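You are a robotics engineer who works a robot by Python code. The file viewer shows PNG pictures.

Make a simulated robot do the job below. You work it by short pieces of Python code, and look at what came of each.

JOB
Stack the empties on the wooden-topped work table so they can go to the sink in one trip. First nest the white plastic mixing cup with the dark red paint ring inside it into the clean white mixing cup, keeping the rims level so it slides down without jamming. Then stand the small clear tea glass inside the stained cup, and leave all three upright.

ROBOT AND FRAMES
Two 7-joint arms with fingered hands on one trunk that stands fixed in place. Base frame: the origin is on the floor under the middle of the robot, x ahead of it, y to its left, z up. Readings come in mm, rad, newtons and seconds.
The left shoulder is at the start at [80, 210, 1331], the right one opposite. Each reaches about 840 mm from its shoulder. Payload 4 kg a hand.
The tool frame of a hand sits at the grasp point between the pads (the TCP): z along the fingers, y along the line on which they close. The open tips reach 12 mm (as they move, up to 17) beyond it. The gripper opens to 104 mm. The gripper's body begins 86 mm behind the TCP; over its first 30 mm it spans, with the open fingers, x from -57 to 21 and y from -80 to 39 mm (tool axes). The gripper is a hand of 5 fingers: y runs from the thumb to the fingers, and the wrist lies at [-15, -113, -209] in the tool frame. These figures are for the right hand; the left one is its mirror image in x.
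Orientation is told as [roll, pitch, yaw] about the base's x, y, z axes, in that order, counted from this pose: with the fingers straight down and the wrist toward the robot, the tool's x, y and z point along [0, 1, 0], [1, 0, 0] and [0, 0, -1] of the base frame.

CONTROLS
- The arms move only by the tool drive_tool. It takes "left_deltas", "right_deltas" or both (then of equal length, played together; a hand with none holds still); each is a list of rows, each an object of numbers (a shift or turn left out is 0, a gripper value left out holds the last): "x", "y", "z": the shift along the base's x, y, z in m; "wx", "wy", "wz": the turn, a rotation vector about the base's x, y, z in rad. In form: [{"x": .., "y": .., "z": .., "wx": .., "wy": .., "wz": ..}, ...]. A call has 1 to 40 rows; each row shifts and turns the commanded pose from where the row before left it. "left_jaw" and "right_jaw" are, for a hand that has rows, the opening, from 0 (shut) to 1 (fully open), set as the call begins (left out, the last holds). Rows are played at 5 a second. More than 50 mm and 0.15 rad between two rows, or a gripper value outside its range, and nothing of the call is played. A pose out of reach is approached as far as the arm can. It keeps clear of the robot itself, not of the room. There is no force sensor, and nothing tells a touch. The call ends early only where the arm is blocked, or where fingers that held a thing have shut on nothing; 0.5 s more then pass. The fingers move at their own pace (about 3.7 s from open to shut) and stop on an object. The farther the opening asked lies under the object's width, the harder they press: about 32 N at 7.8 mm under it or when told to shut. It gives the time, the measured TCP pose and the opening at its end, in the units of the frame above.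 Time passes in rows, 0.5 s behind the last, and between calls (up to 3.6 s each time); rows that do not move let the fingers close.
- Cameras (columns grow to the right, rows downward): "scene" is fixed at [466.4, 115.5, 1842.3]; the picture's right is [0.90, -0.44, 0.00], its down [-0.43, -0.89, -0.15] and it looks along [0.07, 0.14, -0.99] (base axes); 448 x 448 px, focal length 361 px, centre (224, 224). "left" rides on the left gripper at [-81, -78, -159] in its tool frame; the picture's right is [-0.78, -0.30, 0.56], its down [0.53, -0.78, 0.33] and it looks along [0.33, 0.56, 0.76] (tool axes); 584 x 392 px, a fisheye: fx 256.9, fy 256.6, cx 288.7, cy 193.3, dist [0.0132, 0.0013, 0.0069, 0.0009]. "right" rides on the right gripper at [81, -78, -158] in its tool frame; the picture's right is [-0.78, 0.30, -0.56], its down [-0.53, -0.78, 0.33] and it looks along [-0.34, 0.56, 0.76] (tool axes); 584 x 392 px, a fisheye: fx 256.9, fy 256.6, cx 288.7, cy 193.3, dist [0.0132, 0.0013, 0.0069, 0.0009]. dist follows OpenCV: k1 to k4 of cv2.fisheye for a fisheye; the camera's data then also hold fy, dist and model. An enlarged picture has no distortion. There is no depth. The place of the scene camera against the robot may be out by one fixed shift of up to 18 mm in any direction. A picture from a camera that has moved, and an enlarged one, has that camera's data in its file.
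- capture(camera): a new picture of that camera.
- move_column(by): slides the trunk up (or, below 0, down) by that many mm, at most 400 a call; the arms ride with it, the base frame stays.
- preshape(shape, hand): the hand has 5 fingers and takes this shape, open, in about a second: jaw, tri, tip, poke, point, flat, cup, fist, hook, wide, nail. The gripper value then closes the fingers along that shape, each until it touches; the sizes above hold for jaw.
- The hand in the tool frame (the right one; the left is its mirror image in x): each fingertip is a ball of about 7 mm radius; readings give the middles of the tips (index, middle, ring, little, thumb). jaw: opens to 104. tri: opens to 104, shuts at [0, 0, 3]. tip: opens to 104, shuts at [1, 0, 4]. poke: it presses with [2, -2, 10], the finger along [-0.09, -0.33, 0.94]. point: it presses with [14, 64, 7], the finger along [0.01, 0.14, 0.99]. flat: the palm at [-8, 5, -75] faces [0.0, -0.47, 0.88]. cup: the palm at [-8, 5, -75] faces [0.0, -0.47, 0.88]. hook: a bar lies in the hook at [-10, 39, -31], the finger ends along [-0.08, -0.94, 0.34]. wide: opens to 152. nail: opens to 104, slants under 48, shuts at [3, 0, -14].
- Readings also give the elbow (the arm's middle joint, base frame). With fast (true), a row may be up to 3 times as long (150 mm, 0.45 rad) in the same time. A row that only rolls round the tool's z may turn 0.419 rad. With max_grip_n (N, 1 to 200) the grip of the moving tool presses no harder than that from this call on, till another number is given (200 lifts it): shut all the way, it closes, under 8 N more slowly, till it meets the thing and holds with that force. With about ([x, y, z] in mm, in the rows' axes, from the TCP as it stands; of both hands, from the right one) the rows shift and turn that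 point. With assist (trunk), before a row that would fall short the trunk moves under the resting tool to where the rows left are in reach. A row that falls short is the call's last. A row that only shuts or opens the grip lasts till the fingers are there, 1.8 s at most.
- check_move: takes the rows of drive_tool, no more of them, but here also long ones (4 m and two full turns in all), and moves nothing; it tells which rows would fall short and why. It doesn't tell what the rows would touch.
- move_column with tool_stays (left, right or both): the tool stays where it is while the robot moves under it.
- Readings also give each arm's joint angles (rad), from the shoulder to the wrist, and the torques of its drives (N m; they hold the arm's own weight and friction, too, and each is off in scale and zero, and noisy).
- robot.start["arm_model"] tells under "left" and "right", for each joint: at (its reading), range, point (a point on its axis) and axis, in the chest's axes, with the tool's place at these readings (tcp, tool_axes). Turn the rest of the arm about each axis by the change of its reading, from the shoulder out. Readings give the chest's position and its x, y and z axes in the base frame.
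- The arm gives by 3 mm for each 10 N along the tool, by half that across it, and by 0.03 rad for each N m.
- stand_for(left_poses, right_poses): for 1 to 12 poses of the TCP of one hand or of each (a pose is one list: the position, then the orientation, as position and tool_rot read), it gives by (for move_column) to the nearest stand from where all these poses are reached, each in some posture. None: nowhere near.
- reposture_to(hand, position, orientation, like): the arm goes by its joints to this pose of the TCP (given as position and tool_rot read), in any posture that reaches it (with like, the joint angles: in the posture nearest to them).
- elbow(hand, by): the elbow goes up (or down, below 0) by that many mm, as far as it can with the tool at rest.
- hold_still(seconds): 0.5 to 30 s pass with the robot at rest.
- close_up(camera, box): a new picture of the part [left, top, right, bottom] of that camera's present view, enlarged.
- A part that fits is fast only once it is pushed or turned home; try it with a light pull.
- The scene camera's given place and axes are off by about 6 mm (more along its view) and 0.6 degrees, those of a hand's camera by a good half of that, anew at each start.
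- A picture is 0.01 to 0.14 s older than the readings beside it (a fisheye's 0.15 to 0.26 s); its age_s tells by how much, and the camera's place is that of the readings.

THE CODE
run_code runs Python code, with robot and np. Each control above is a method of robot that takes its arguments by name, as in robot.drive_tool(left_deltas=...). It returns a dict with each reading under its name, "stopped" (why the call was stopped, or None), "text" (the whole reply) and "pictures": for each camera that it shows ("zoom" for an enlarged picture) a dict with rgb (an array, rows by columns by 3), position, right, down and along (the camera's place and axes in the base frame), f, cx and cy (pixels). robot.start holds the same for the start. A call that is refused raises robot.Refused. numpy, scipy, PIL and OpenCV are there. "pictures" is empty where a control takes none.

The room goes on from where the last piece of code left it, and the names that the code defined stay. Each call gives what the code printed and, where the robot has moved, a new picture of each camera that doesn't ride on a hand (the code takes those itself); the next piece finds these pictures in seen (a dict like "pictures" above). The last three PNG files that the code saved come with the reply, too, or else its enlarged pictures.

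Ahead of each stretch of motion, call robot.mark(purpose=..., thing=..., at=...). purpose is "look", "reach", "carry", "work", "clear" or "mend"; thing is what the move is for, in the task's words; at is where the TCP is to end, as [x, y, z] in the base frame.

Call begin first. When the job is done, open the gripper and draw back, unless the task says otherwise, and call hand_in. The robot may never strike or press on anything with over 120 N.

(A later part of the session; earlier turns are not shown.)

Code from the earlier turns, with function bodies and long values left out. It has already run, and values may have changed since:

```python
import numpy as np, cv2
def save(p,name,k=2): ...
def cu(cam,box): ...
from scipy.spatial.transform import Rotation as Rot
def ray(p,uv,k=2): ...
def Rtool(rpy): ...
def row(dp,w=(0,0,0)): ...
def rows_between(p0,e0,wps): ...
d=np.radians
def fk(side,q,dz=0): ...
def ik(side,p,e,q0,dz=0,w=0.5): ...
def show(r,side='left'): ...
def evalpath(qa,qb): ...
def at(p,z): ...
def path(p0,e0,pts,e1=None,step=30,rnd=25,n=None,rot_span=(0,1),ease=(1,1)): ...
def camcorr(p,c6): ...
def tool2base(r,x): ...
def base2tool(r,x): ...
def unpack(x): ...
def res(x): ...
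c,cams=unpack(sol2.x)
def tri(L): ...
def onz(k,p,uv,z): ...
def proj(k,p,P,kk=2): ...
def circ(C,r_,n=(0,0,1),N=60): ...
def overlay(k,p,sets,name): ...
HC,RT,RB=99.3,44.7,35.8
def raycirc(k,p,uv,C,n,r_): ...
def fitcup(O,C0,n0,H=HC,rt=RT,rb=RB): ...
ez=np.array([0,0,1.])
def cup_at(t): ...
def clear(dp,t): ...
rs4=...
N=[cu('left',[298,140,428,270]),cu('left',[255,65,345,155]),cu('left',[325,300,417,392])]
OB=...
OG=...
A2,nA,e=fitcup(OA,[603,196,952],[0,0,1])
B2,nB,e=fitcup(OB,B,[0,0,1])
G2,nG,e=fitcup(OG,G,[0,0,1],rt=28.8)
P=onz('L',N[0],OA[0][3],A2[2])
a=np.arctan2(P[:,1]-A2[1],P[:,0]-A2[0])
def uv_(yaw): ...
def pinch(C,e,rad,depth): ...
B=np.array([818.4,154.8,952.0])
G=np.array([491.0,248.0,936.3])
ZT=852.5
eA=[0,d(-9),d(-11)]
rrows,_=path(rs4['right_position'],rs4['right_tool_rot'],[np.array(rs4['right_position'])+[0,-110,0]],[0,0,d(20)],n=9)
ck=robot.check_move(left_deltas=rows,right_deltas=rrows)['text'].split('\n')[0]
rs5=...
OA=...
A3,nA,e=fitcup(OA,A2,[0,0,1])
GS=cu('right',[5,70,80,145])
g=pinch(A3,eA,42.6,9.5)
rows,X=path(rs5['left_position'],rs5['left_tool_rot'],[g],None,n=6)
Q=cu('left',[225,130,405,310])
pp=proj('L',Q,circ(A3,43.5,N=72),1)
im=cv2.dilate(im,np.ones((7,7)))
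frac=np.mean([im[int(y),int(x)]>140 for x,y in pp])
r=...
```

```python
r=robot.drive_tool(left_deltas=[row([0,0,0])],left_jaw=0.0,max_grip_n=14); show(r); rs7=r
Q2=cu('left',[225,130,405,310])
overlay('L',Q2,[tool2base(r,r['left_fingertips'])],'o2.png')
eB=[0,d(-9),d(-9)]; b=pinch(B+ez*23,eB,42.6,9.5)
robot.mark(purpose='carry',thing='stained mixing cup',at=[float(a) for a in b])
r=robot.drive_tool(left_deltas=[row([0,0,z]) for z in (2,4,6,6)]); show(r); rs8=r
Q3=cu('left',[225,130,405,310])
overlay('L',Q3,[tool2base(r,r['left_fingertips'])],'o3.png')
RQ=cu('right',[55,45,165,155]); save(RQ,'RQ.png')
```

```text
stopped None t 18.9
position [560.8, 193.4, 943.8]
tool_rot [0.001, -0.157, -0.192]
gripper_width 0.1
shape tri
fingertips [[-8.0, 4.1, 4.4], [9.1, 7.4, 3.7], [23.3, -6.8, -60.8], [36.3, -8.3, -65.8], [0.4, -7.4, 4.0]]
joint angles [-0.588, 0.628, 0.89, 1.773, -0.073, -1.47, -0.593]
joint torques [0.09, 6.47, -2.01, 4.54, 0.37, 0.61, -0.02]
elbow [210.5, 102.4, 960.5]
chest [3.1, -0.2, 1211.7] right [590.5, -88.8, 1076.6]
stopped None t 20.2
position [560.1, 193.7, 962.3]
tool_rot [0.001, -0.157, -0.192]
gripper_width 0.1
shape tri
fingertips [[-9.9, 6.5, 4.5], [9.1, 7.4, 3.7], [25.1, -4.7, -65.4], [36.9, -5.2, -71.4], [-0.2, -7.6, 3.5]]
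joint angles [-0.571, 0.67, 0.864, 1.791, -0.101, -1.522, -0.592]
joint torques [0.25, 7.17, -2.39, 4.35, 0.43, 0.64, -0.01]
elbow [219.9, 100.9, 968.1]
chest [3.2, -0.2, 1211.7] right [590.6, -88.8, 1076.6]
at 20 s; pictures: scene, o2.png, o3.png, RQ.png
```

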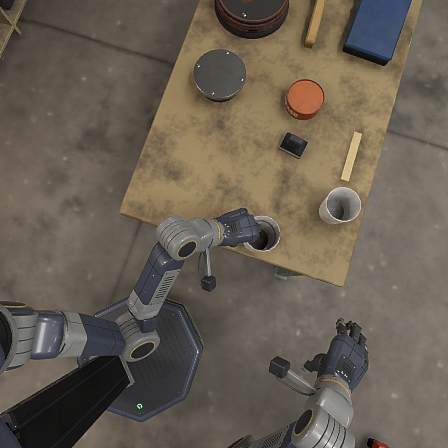

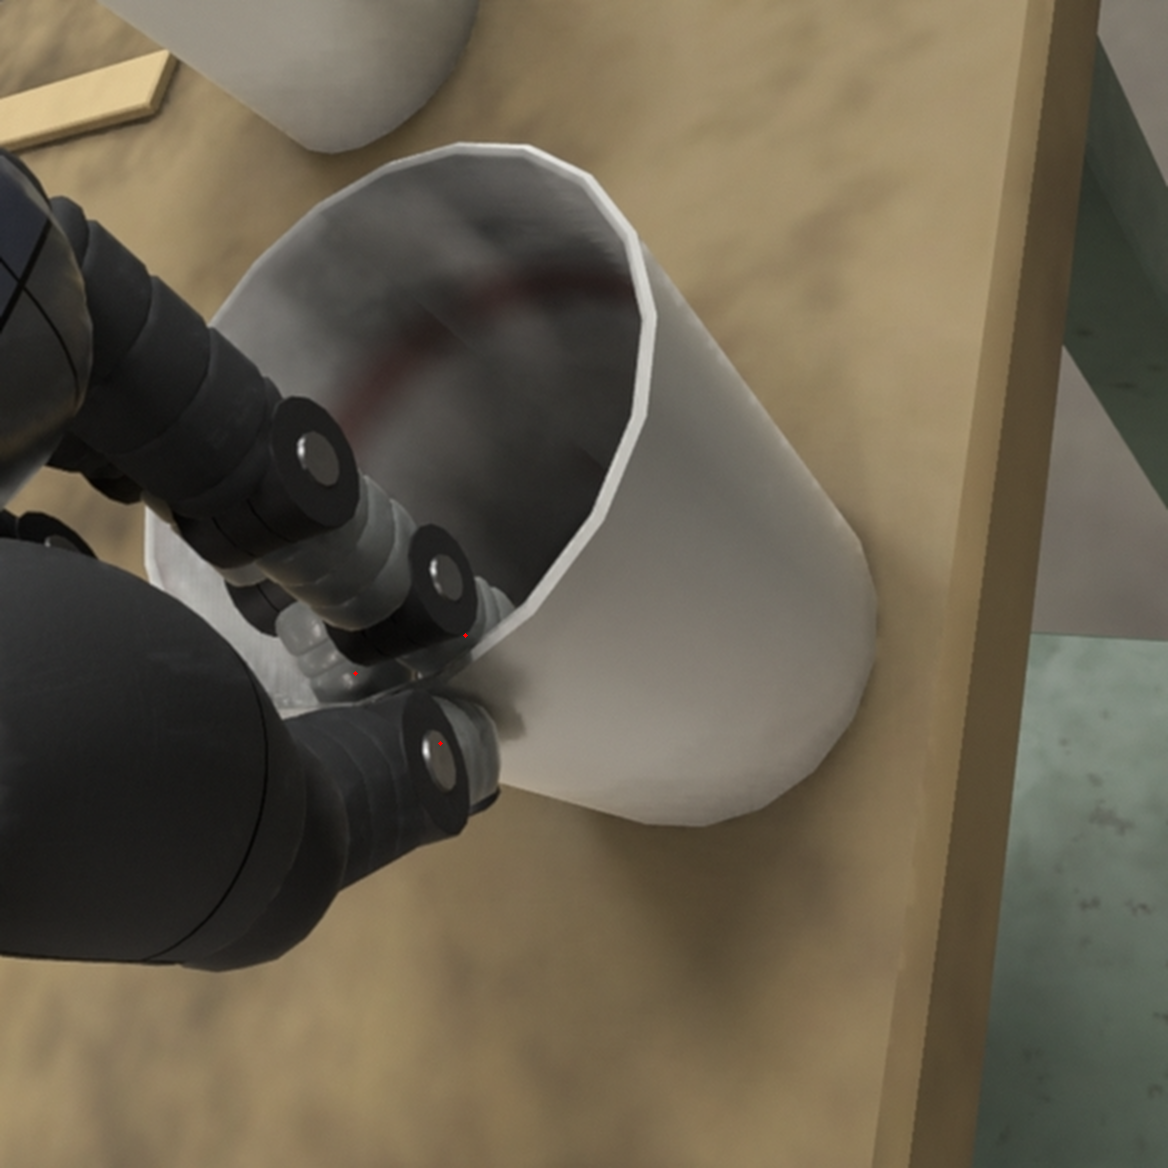

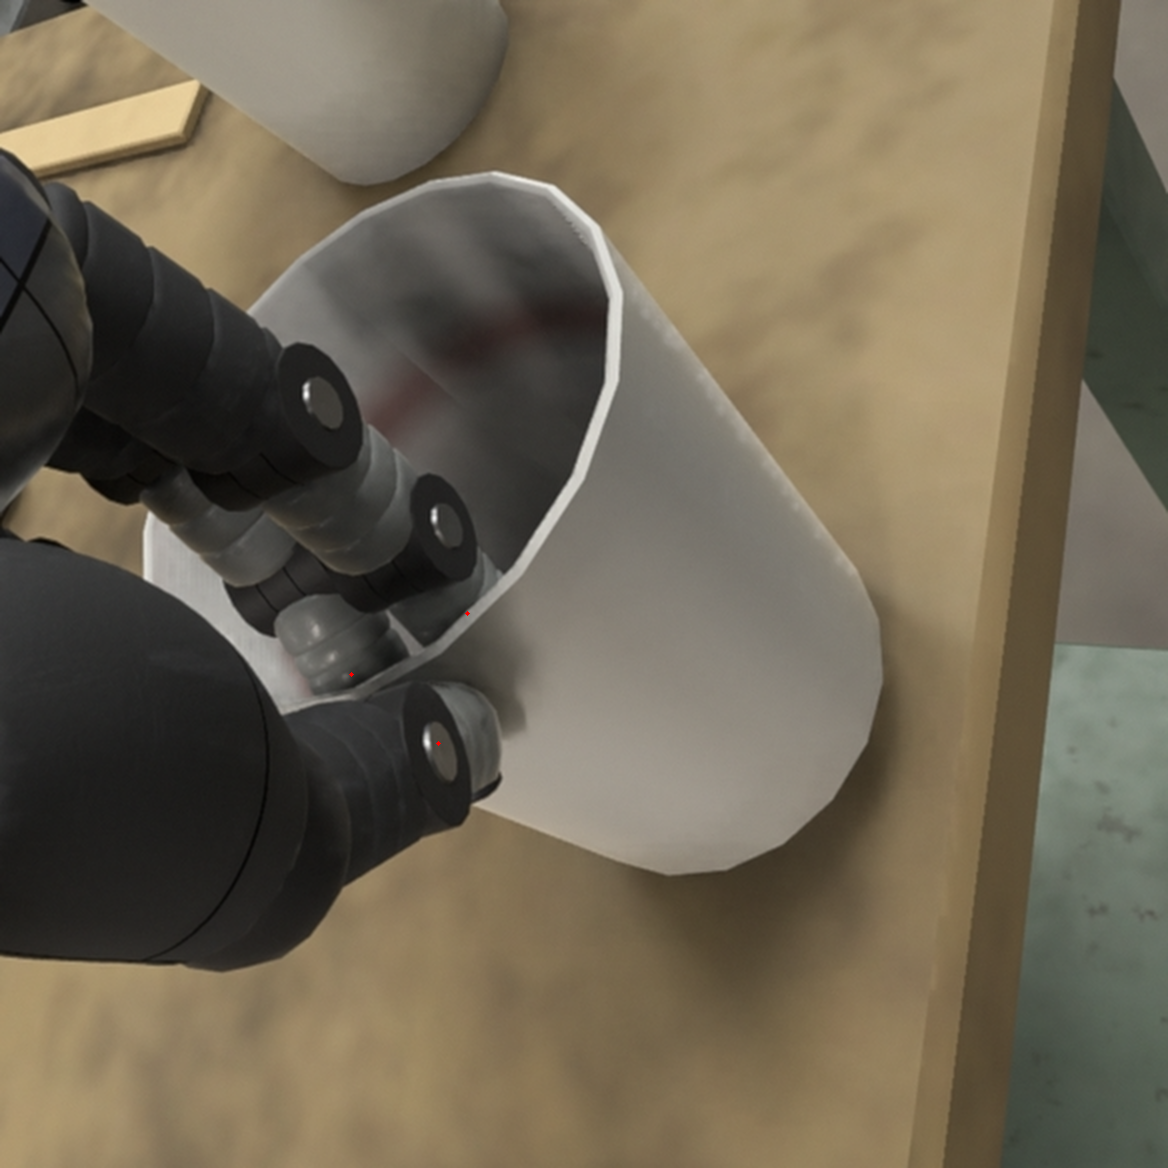

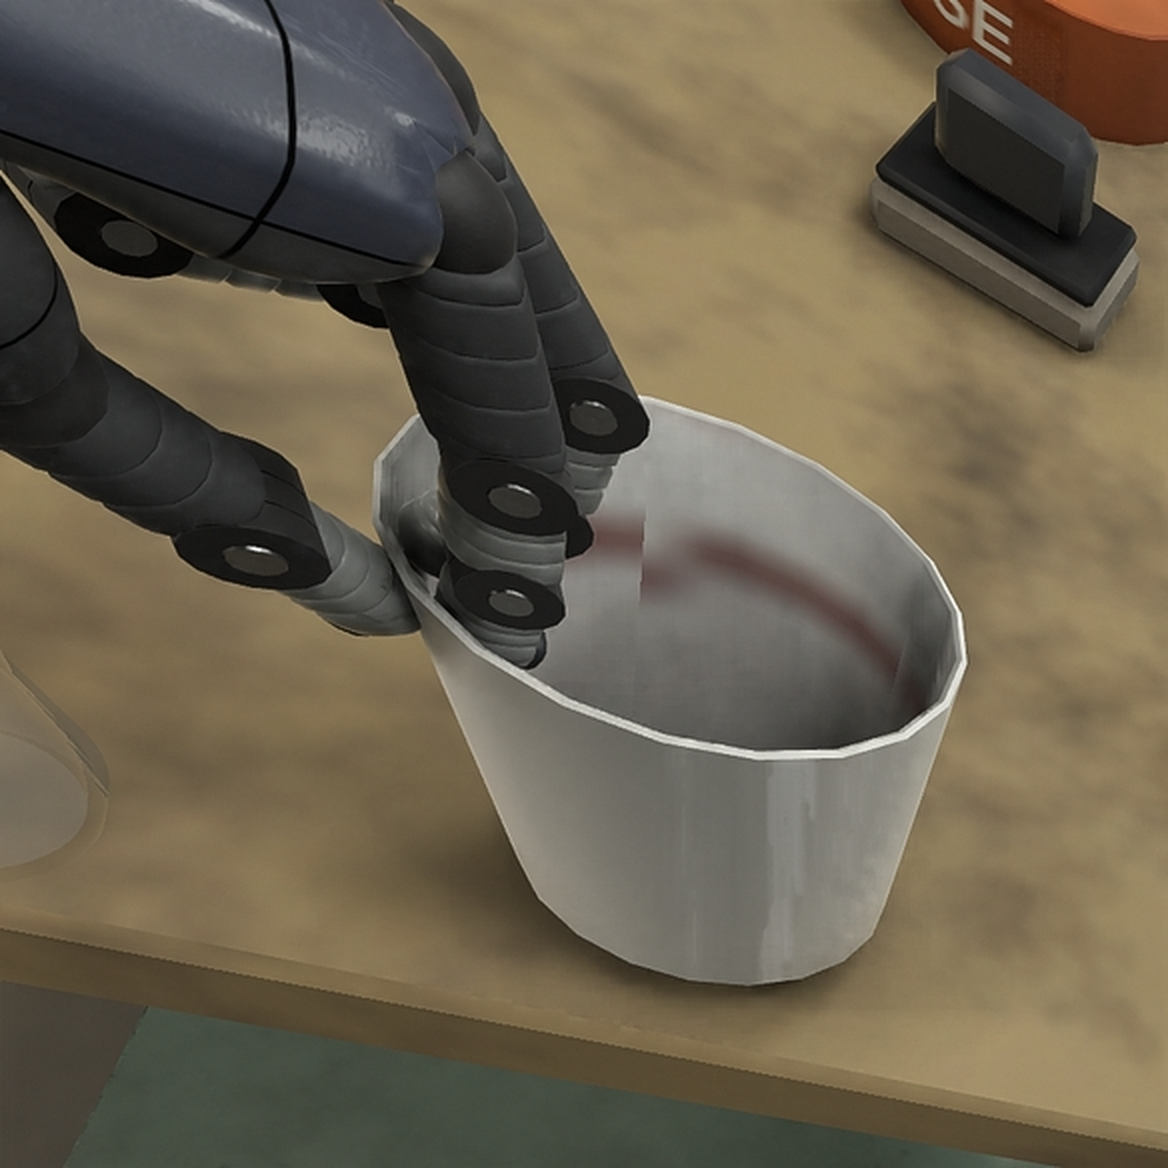

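```python
O2=[('t','L',Q2,[(252,268),(315,207),(385,164),(459,142),(531,145),(592,175),(638,234),(657,317),(647,415),(606,517),(537,610),(447,678),(150,583),(147,510)]),
('b','L',Q2,[(646,824),(705,826),(763,808),(815,772),(854,722),(875,662),(877,600),(860,543)])]
O3=[('t','L',Q3,[(293,262),(360,212),(428,181),(495,171),(555,186),(600,227),(623,294),(619,381),(587,479),(526,573),(445,651),(356,698),(144,580),(146,522)]),
('b','L',Q3,[(669,875),(728,869),(785,843),(833,800),(867,742),(883,680),(878,618),(855,567)])]
OR=[('t','R',RQ,[(374,460),(372,516),(404,585),(470,652),(560,708),(660,744),(757,760),(842,757),(908,740),(950,706),(967,662),(960,613),(931,560),(880,507),(815,459),(737,421),(652,397)]),
('b','R',RQ,[(540,899),(580,937),(632,965),(691,982),(751,985),(804,978),(846,960),(873,934)])]
for nm_,O_,rs in (('closed',O2,rs7),('lifted',O3,rs8),('right cam',OR,rs8)):
    C_,n_,e=fitcup(O_,A3+[0,0,10],[0,0,1]); bc=circ(C_-HC*n_,RB,n_,360)
    print(nm_,C_,n_,np.degrees(np.arccos(n_[2])).round(1),round(e,2),'low',bc[:,2].min().round(1),'tool',base2tool(rs,C_),n_@Rtool(rs['left_tool_rot']))
    T=tool2base(rs,rs['left_fingertips'])[[0,1,4]]-C_; print('  axial',T@n_,'radial',np.linalg.norm(np.cross(T,n_),axis=1))
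Q4=cu('left',[225,130,405,310]); print(np.abs(Q4['rgb'].astype(float)-Q3['rgb']).mean())
C_,n_,e=fitcup(O3,A3+[0,0,10],[0,0,1]); overlay('L',Q4,[circ(C_,RT,n_),circ(C_-HC*n_,RB,n_)],'o.png')
```

```text
closed [596.9849 176.9641 950.3245] [-0.0249  0.0002  0.9997] 1.4 0.14 low 850.2 tool [-9.2286 39.201  -0.4093] [-0.0036  0.1321 -0.9912]
  axial [ -9.4098  -8.341  -10.563 ] radial [34.1786 35.98   46.6072]
lifted [599.6058 180.9439 965.1423] [ 0.0764 -0.0044  0.9971] 4.4 0.15 low 863.4 tool [-4.9868 41.1515  3.6317] [ 0.0112  0.2308 -0.9729]
  axial [ -8.8987  -7.6999 -11.072 ] radial [33.8591 35.7536 47.7185]
right cam [598.7084 177.1199 964.8167] [ 0.0775 -0.0044  0.997 ] 4.5 0.22 low 863.0 tool [-8.912  40.9513  3.9257] [ 0.0114  0.2319 -0.9727]
  axial [ -8.5591  -7.3547 -10.7451] radial [33.3907 37.3641 48.144 ]
7.492505629574029
at 20 s; pictures: o.png
```

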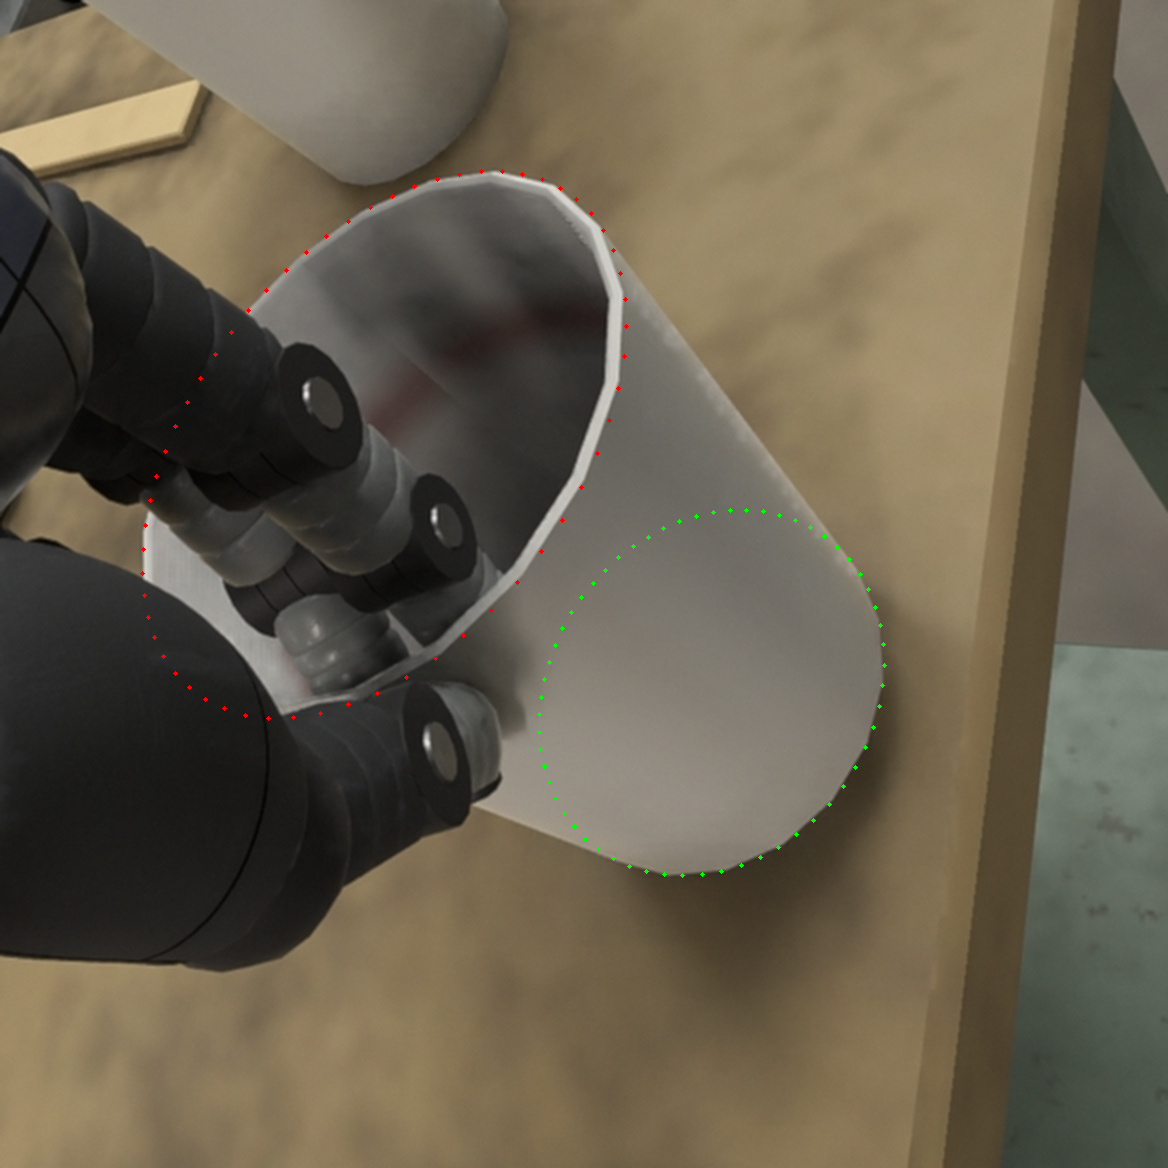

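```python
def phase(k,p,uv,C,n):
    q=camcorr(p,cams[k]); dd=ray(q,uv); t=((C-q['position'])@n)/(dd@n); P=q['position']+dd*t[:,None]-C
    return np.degrees(np.angle(np.exp(20j*np.arctan2(P[:,1],P[:,0])).mean())/20)
ph=phase('L',Q3,O3[0][3],C_,n_); print('phase',ph)
def level_pose(rs,C,n,Ct,dyaw=0,nt=(0,0,1)):
    ax=np.cross(n,nt); Rc=Rot.from_rotvec([0,0,dyaw])*Rot.from_rotvec(ax/np.linalg.norm(ax)*np.arcsin(np.linalg.norm(ax)))
    e1=(Rc*Rot.from_euler('xyz',rs['left_tool_rot'])).as_euler('xyz')
    return np.array(Ct)-Rtool(e1)@base2tool(rs,C),e1
dy=(0.9-ph+9)%18-9
p1,e1=level_pose(rs8,C_,n_,B+ez*(HC+20),d(dy)); print(p1,np.degrees(e1),dy)
p0=np.array(rs8['left_position'])
rows,X=path(p0,rs8['left_tool_rot'],[at(p0+(p1-p0)*.3,p1[2]+3),p1],e1,step=22,rnd=22)
print(X.round())
ck=robot.check_move(left_deltas=rows+[row([0,0,-100])])['text'].split('\n')[0]; print(ck)
if 'every row' in ck:
    r=robot.drive_tool(left_deltas=rows); show(r); rs9=r
    Q5=cu('left',[235,135,425,325]); save(Q5,'Q5.png')
    save(robot.capture(camera='right')['pictures']['right'],'R.png')
    RQ5=cu('right',[175,0,295,120]); save(RQ5,'RQ5.png')
```

```text
phase -4.502872518251654
[ 778.2039  163.7918 1065.3899] [  0.6593 -13.3464  -5.7146] 5.402872518251655
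[[ 560.  194.  962.]
 [ 563.  193.  967.]
 [ 569.  193.  976.]
 [ 578.  191.  991.]
 [ 589.  190. 1008.]
 [ 599.  188. 1026.]
 [ 611.  187. 1043.]
 [ 625.  185. 1058.]
 [ 643.  182. 1066.]
 [ 663.  180. 1067.]
 [ 684.  177. 1067.]
 [ 704.  174. 1067.]
 [ 724.  171. 1066.]
 [ 745.  168. 1066.]
 [ 762.  166. 1066.]
 [ 773.  164. 1065.]
 [ 778.  164. 1065.]]
every row is in reach
stopped None t 24.0
position [779.1, 163.7, 1064.5]
tool_rot [0.011, -0.234, -0.097]
gripper_width 0.1
shape tri
fingertips [[-9.9, 6.5, 4.5], [10.1, 6.9, 3.4], [25.1, -4.7, -65.4], [36.9, -5.2, -71.4], [1.4, -6.5, 2.8]]
joint angles [-0.262, 1.312, 0.634, 0.782, -0.414, -1.098, -0.318]
joint torques [0.38, 12.89, -2.1, 5.04, 0.33, 0.97, 0.06]
elbow [355.1, 127.4, 1120.3]
chest [4.3, 0.1, 1211.9] right [590.5, -88.8, 1076.6]
at 24 s; pictures: scene, Q5.png, R.png, RQ5.png
```

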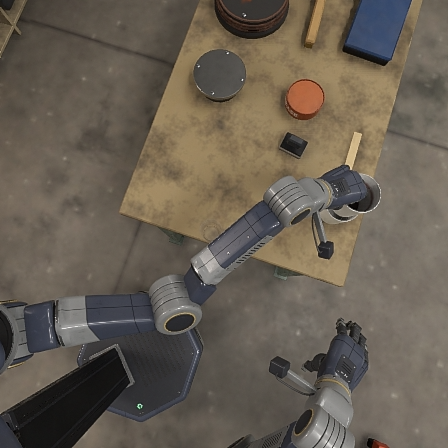

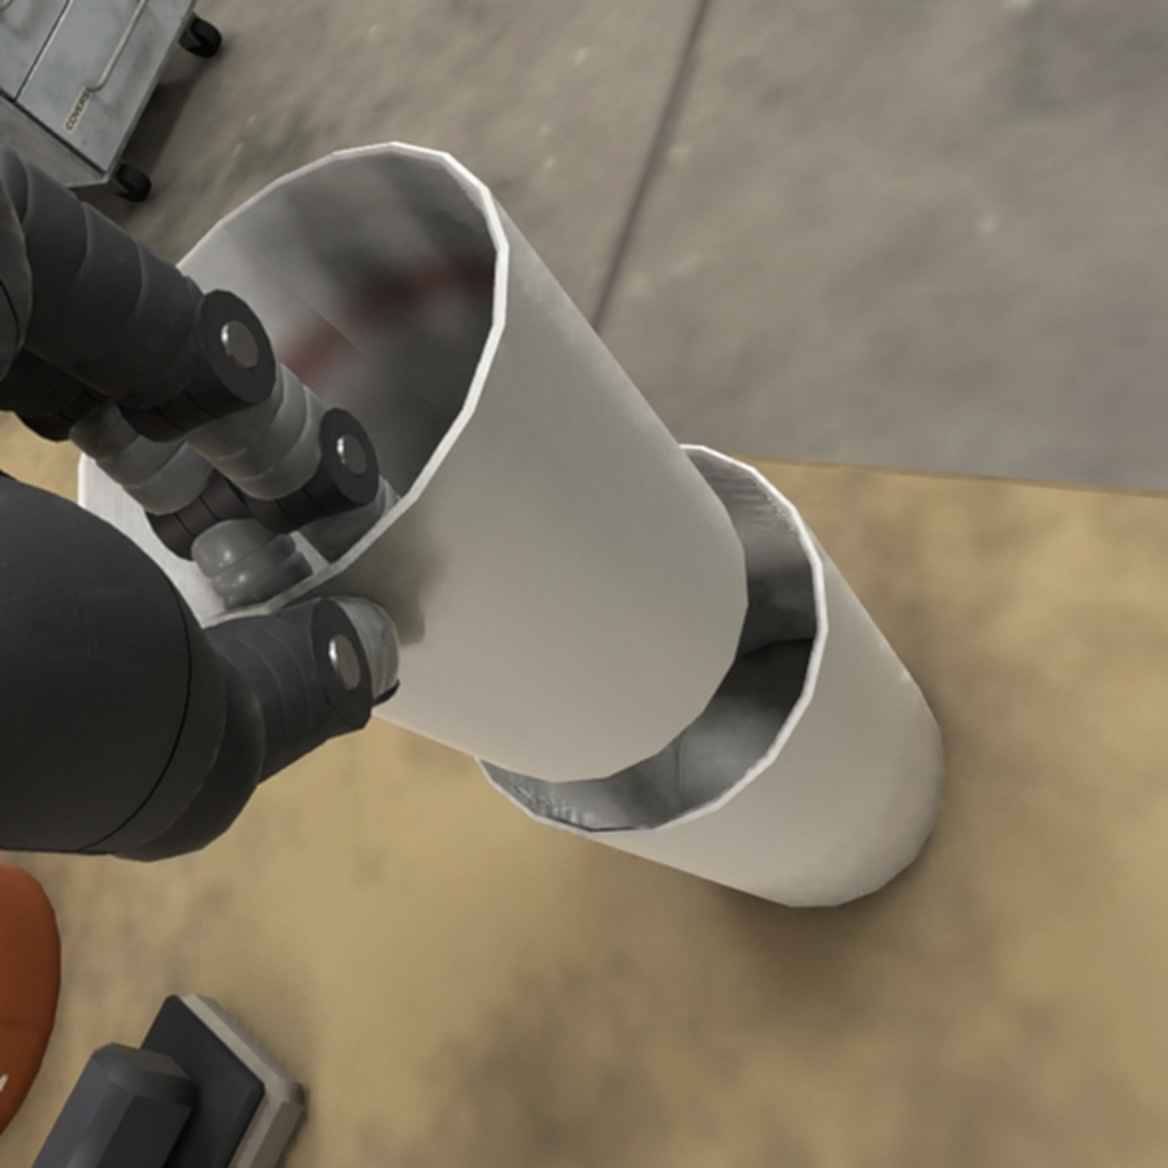

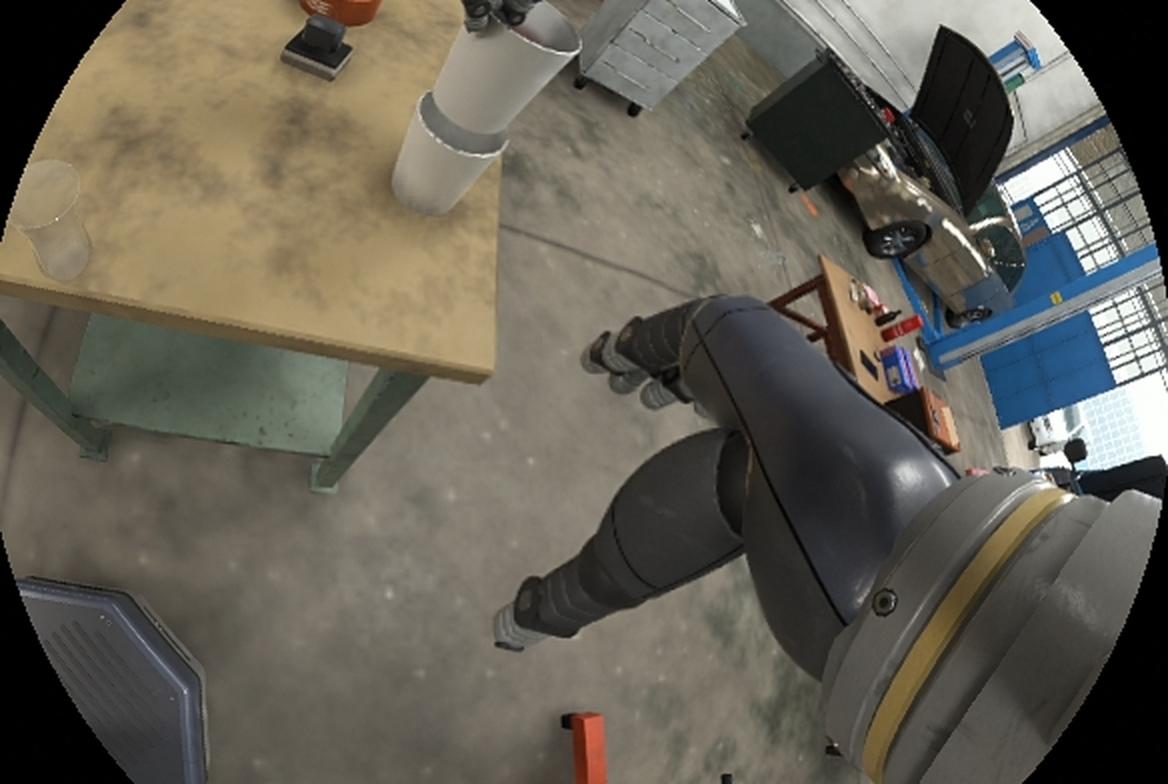

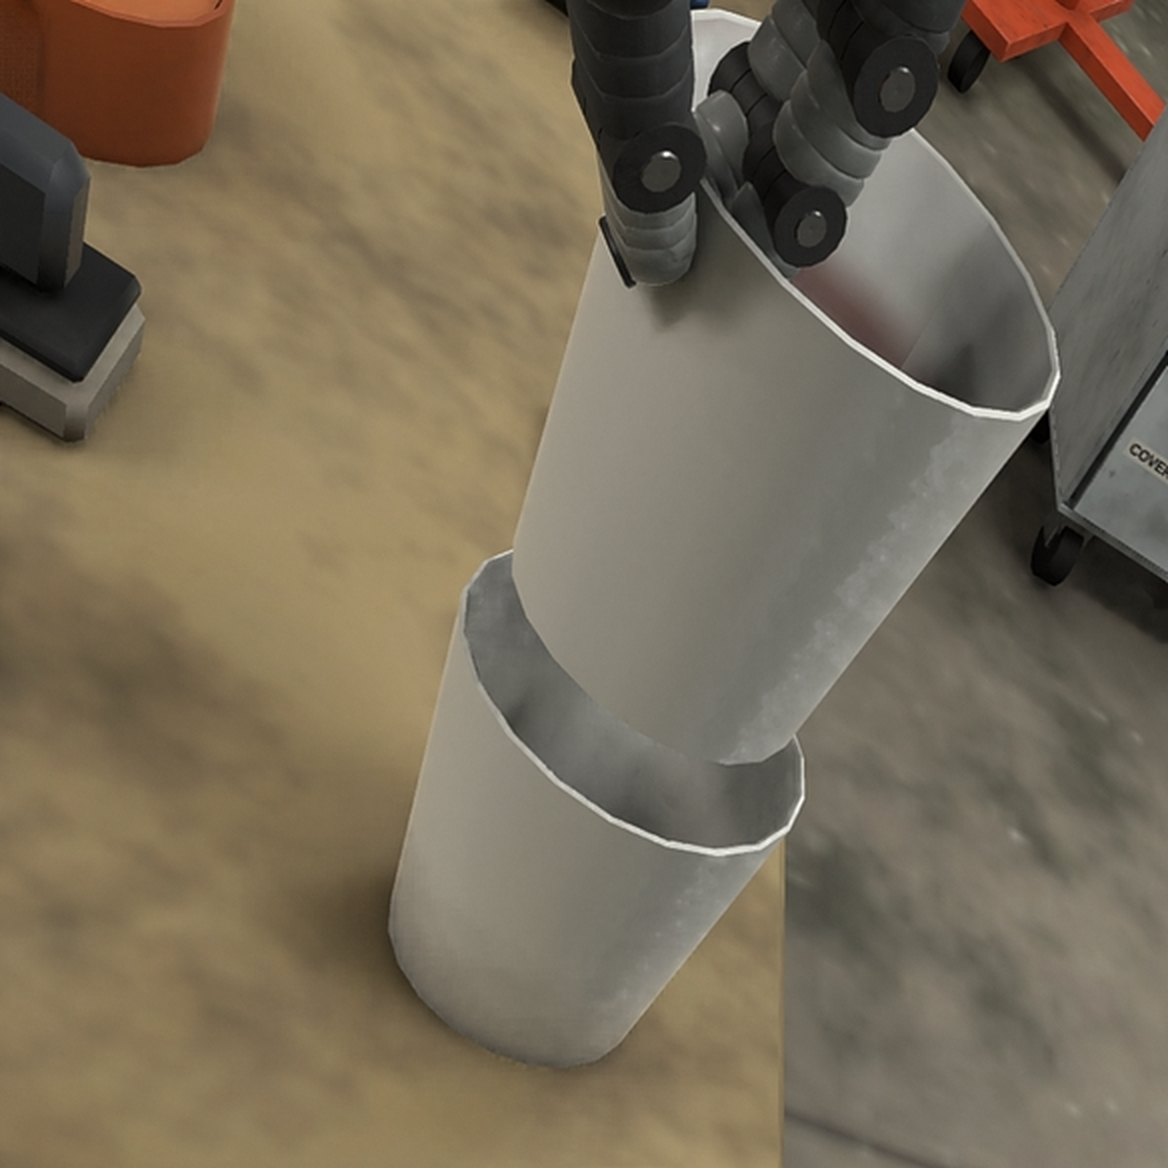

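```python
Oh=[('t','L',Q5,[(217,224),(276,179),(336,151),(395,142),(448,155),(490,191),(509,246),(506,321),(474,410),(416,499),(339,572),(257,616),(79,502),(82,455)]),
('b','L',Q5,[(505,769),(554,781),(607,777),(658,753),(703,713),(735,660),(748,601),(744,545)])]
Ob=[('t','L',Q5,[(703,446),(755,467),(797,507),(822,562),(828,628),(812,698),(777,761),(721,808),(658,831),(592,834),(534,819),(493,787)]),
('b','L',Q5,[(795,906),(838,905),(879,889),(913,860),(935,820),(945,776),(941,732)])]
Ohr=[('t','R',RQ5,[(718,9),(752,20),(950,165),(1001,230),(1036,288),(1055,336),(1060,378),(1050,406),(1021,419),(975,416),(916,391),(850,349),(786,290),(729,226)]),
('b','R',RQ5,[(512,578),(527,617),(556,660),(595,700),(640,731),(684,753),(724,764),(759,761),(785,746)])]
Obr=[('t','R',RQ5,[(510,549),(484,561),(465,589),(461,629),(477,681),(508,735),(555,785),(611,823),(668,847),(719,856),(760,850),(790,831),(804,798),(804,757)]),
('b','R',RQ5,[(388,925),(395,962),(418,999),(451,1030),(490,1053),(529,1065),(565,1067),(595,1061)])]
out={}
for nm_,a_,b_ in (('left',Oh,Ob),('right',Ohr,Obr)):
    Ch,nh,e=fitcup(a_,B+ez*120,ez); Cb,nb,e2=fitcup(b_,B,ez); out[nm_]=(Ch,nh,Cb,nb)
    print(nm_,'held',Ch,nh,round(e,2),'clean',Cb,nb,round(e2,2),'rim off',Ch-Cb,'base off',Ch-HC*nh-Cb)
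Ch,nh,Cb,nb=out['left']
print(phase('L',Q5,Oh[0][3],Ch,nh),phase('L',Q5,Ob[0][3],Cb,nb))
T=tool2base(rs9,rs9['left_fingertips'])[[0,1,4]]-Ch; print('  axial',T@nh,'radial',np.linalg.norm(np.cross(T,nh),axis=1))
GS=cu('right',[8,100,52,144]); save(GS,'GS.png')
```

```text
left held [ 821.6816  156.0078 1069.0139] [ 0.0268 -0.0014  0.9996] 0.15 clean [823.0657 155.5599 949.8558] [-0.0004 -0.0032  1.    ] 0.24 rim off [ -1.3841   0.4479 119.158 ] base off [-4.0456  0.5908 19.8938]
right held [ 817.2605  153.1237 1069.7233] [ 0.0215 -0.0029  0.9998] 0.14 clean [818.7909 152.3785 950.1334] [ 0.0067 -0.0012  1.    ] 0.26 rim off [ -1.5305   0.7452 119.5899] base off [-3.6621  1.0311 20.3132]
1.2028423816733105 0.9170096532522488
  axial [ -8.4527  -7.051  -10.0294] radial [36.077  38.0204 48.8061]
at 24 s; pictures: GS.png
```

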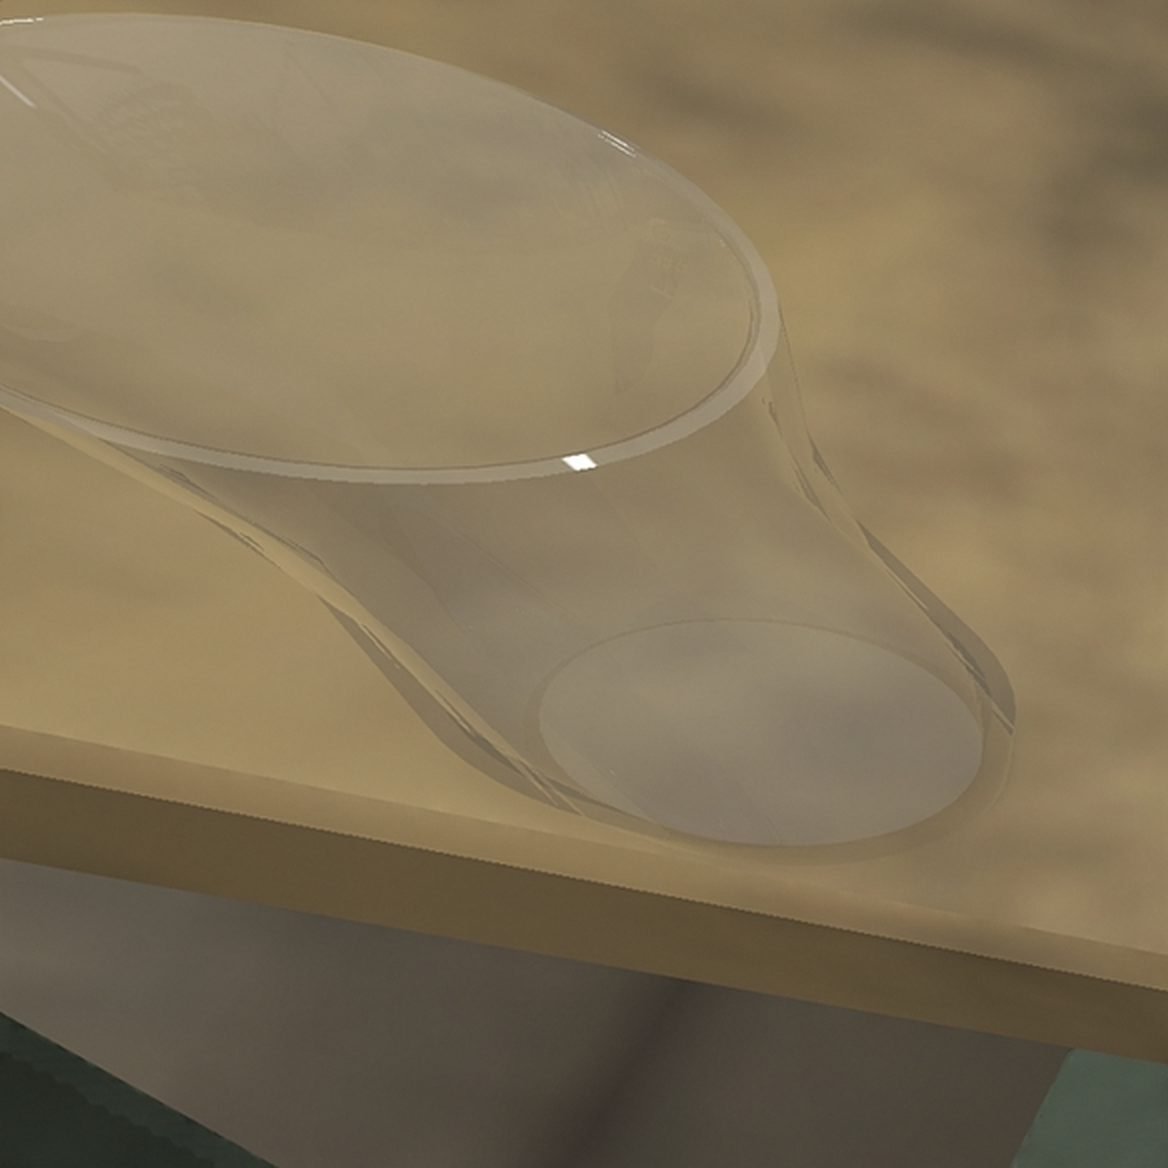

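```python
p1,e1=level_pose(rs9,Ch,nh,Cb+ez*34+[0,-.15,0],0,nt=(-.002,0,1)); print(p1,np.degrees(e1))
robot.mark(purpose='carry',thing='stained mixing cup',at=[float(a) for a in p1-ez*11])
p0=np.array(rs9['left_position'])
rows,X=path(p0,rs9['left_tool_rot'],[at(p1,p0[2]-14),p1],e1,step=8,rnd=3,rot_span=(0,.18))
r=robot.drive_tool(left_deltas=rows); show(r); rs10=r
Q6=cu('left',[235,135,425,325]); save(Q6,'Q6.png')
RQ6=cu('right',[175,0,295,120]); save(RQ6,'RQ6.png')
```

```text
[780.632  163.0949 978.1064] [  0.7108 -15.0579  -5.5777]
stopped None t 27.0
position [780.8, 162.6, 985.4]
tool_rot [0.012, -0.269, -0.096]
gripper_width 0.1
shape tri
fingertips [[-8.5, 6.0, 4.3], [8.7, 6.8, 2.8], [25.1, -4.7, -65.4], [36.9, -5.2, -71.4], [0.4, -6.4, 3.0]]
joint angles [-0.283, 1.157, 0.686, 0.789, -0.354, -0.915, -0.361]
joint torques [0.53, 8.02, -1.3, 1.91, -0.21, -0.07, -0.05]
elbow [332.3, 124.0, 1078.9]
chest [1.9, -0.1, 1211.3] right [589.9, -87.8, 1075.9]
at 27 s; pictures: scene, Q6.png, RQ6.png
```

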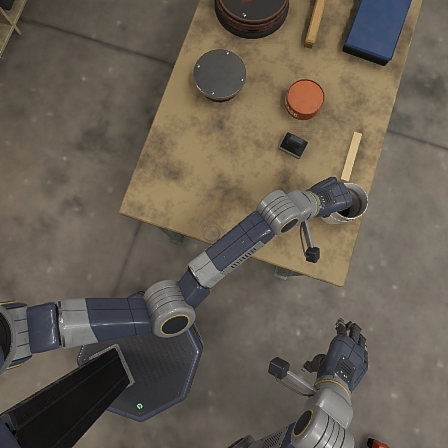

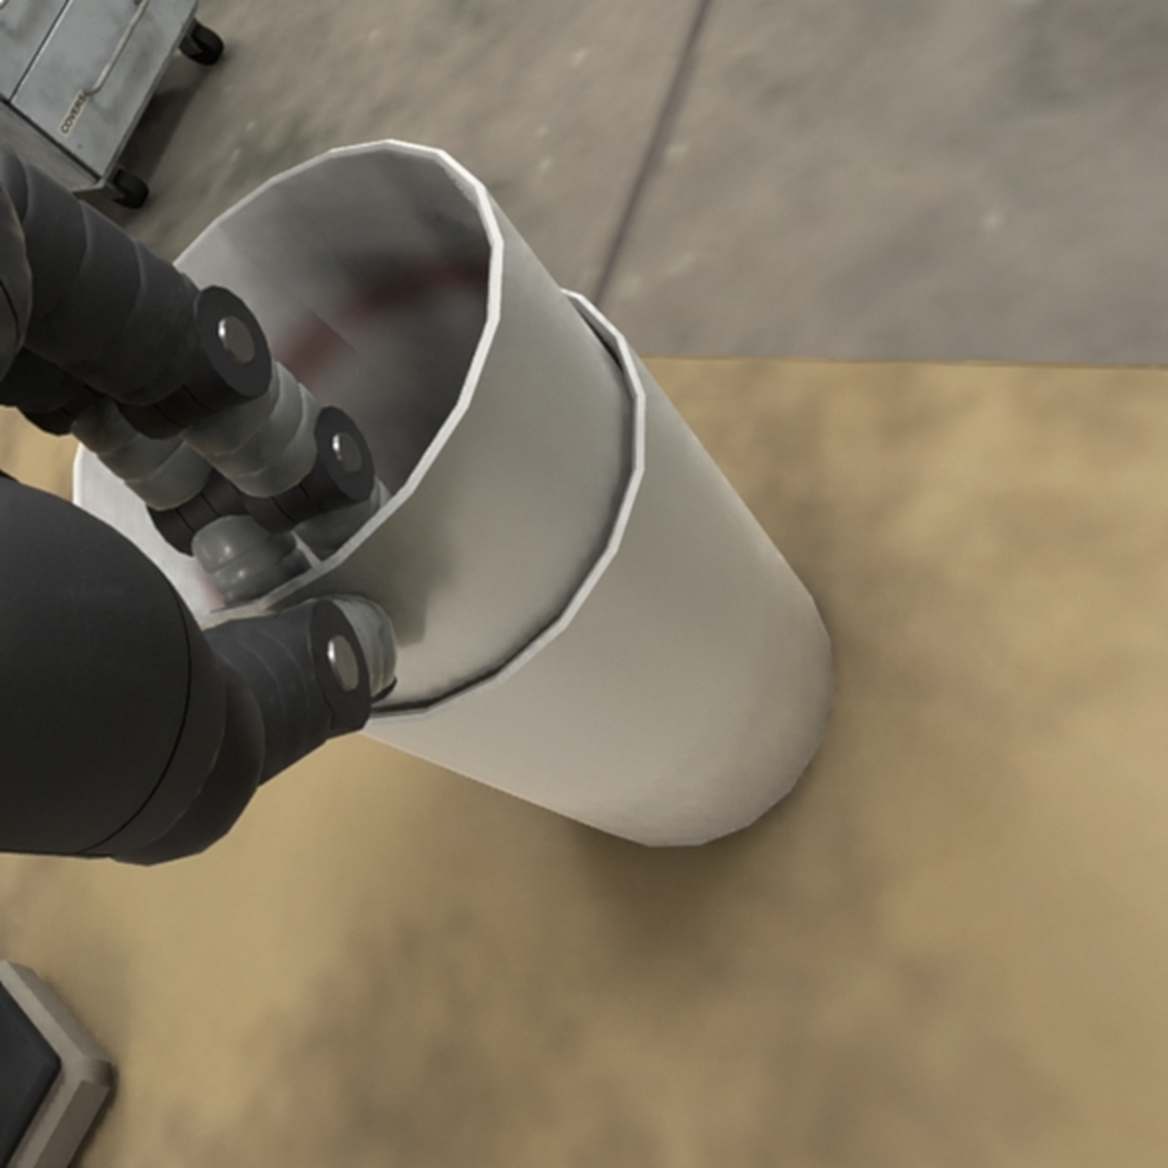

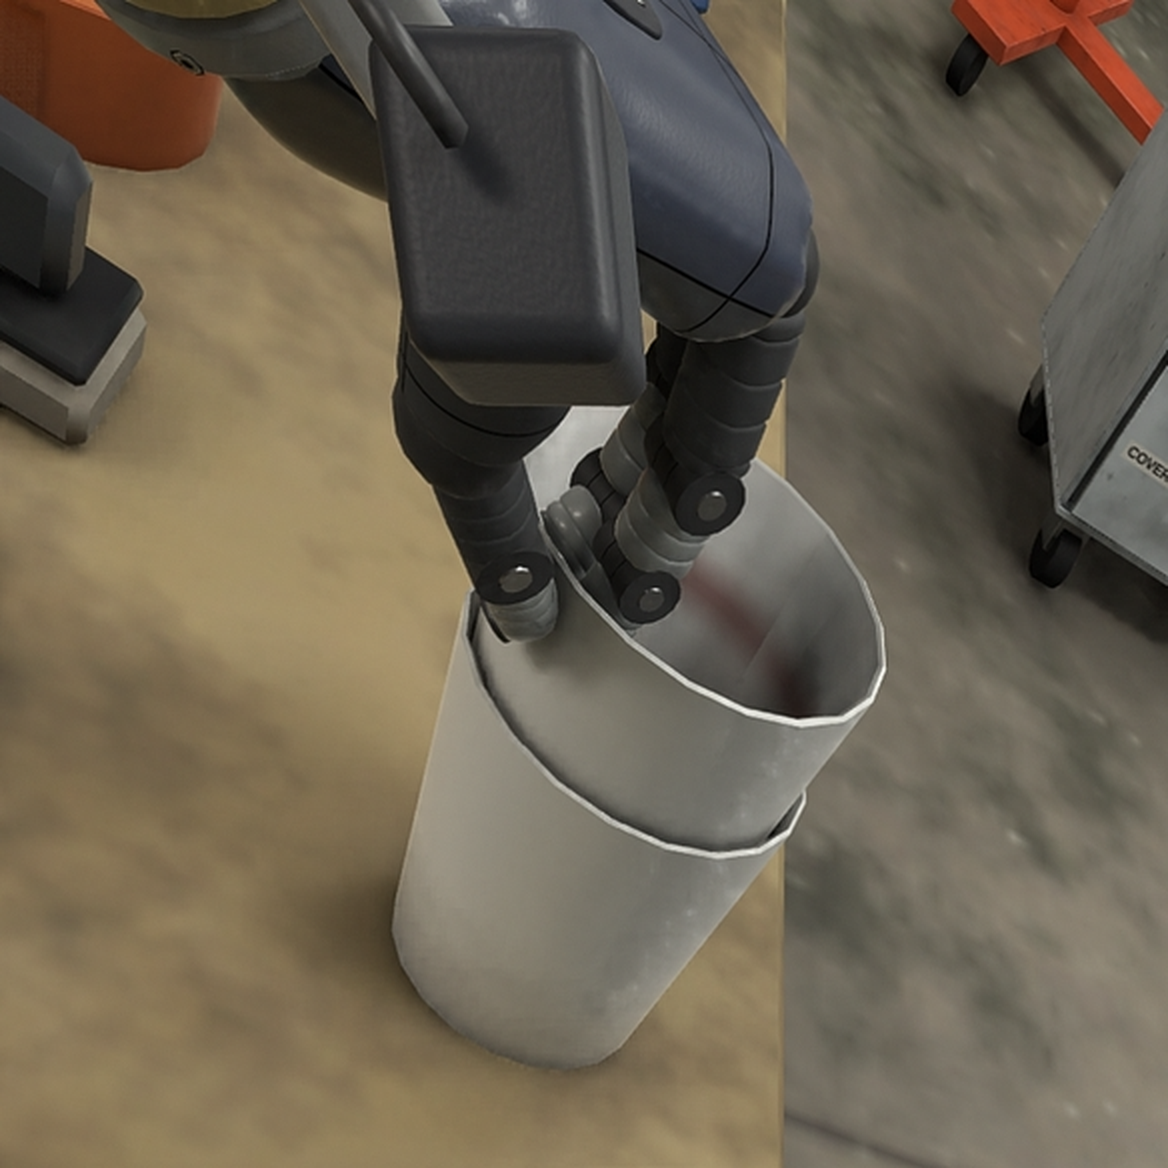

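```python
Oh=[('t','L',Q6,[(213,221),(271,178),(331,149),(389,139),(443,151),(485,187),(504,242),(500,317),(469,405),(411,495),(334,569),(252,613),(73,498),(78,452)])]
Ob=[('t','L',Q6,[(580,294),(622,336),(645,396),(644,471),(618,550),(569,625),(503,682),(428,714)]),
('b','L',Q6,[(650,846),(699,845),(747,826),(789,794),(818,748),(833,697),(831,643),(811,597)])]
Ohr=[('t','R',RQ6,[(762,463),(812,510),(852,563),(877,615),(887,661),(876,698),(847,720),(801,726),(745,715),(686,688),(628,644),(580,594)])]
Obr=[('t','R',RQ6,[(469,592),(464,632),(480,683),(511,737),(558,787),(614,825),(670,849),(722,858),(763,852),(792,833),(806,800)]),
('b','R',RQ6,[(392,928),(399,965),(422,1002),(455,1033),(494,1056),(533,1068),(569,1070),(599,1064)])]
for nm_,a_,b_ in (('left',Oh,Ob),('right',Ohr,Obr)):
    Ch,nh,e=fitcup(a_,B+ez*42,ez); Cb,nb,e2=fitcup(b_,B,ez); out[nm_]=(Ch,nh,Cb,nb)
    print(nm_,'held',Ch,nh,round(e,2),'clean',Cb,nb,round(e2,2),'rim off',Ch-Cb,'base off',Ch-HC*nh-Cb)
def jac(q,dz=-119):
    P,R,pts=fk('left',q,dz); J=np.zeros((6,7))
    for i in range(7):
        qq=np.array(q,float);qq[i]+=1e-4; P2,R2,_=fk('left',qq,dz); J[:3,i]=(P2-P)/1e-4/1000; J[3:,i]=Rot.from_matrix(R2@R.T).as_rotvec()/1e-4
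    return J
J=jac(rs10['left_joint angles']); dt=np.array(rs10['left_joint torques'])-rs9['left_joint torques']
print('force by hand',np.linalg.lstsq(J[:3].T,dt,rcond=None)[0])
save(cu('left',[290,175,345,260]),'a.png'); save(cu('scene',[305,165,380,240]),'b.png')
```

```text
left held [822.6741 154.9565 993.2206] [-0.0102  0.003   0.9999] 0.08 clean [823.1675 154.8667 949.6989] [-0.      0.0005  1.    ] 0.18 rim off [-0.4933  0.0898 43.5217] base off [  0.5184  -0.2047 -55.7727]
right held [817.9301 151.5632 991.5514] [-0.      0.0071  1.    ] 0.19 clean [819.8183 151.9444 947.4514] [0.0115 0.007  0.9999] 0.23 rim off [-1.8882 -0.3812 44.1   ] base off [ -1.8843  -1.0813 -55.1976]
force by hand [ 2.1608 -0.1064 -8.047 ]
at 27 s; pictures: a.png, b.png
```

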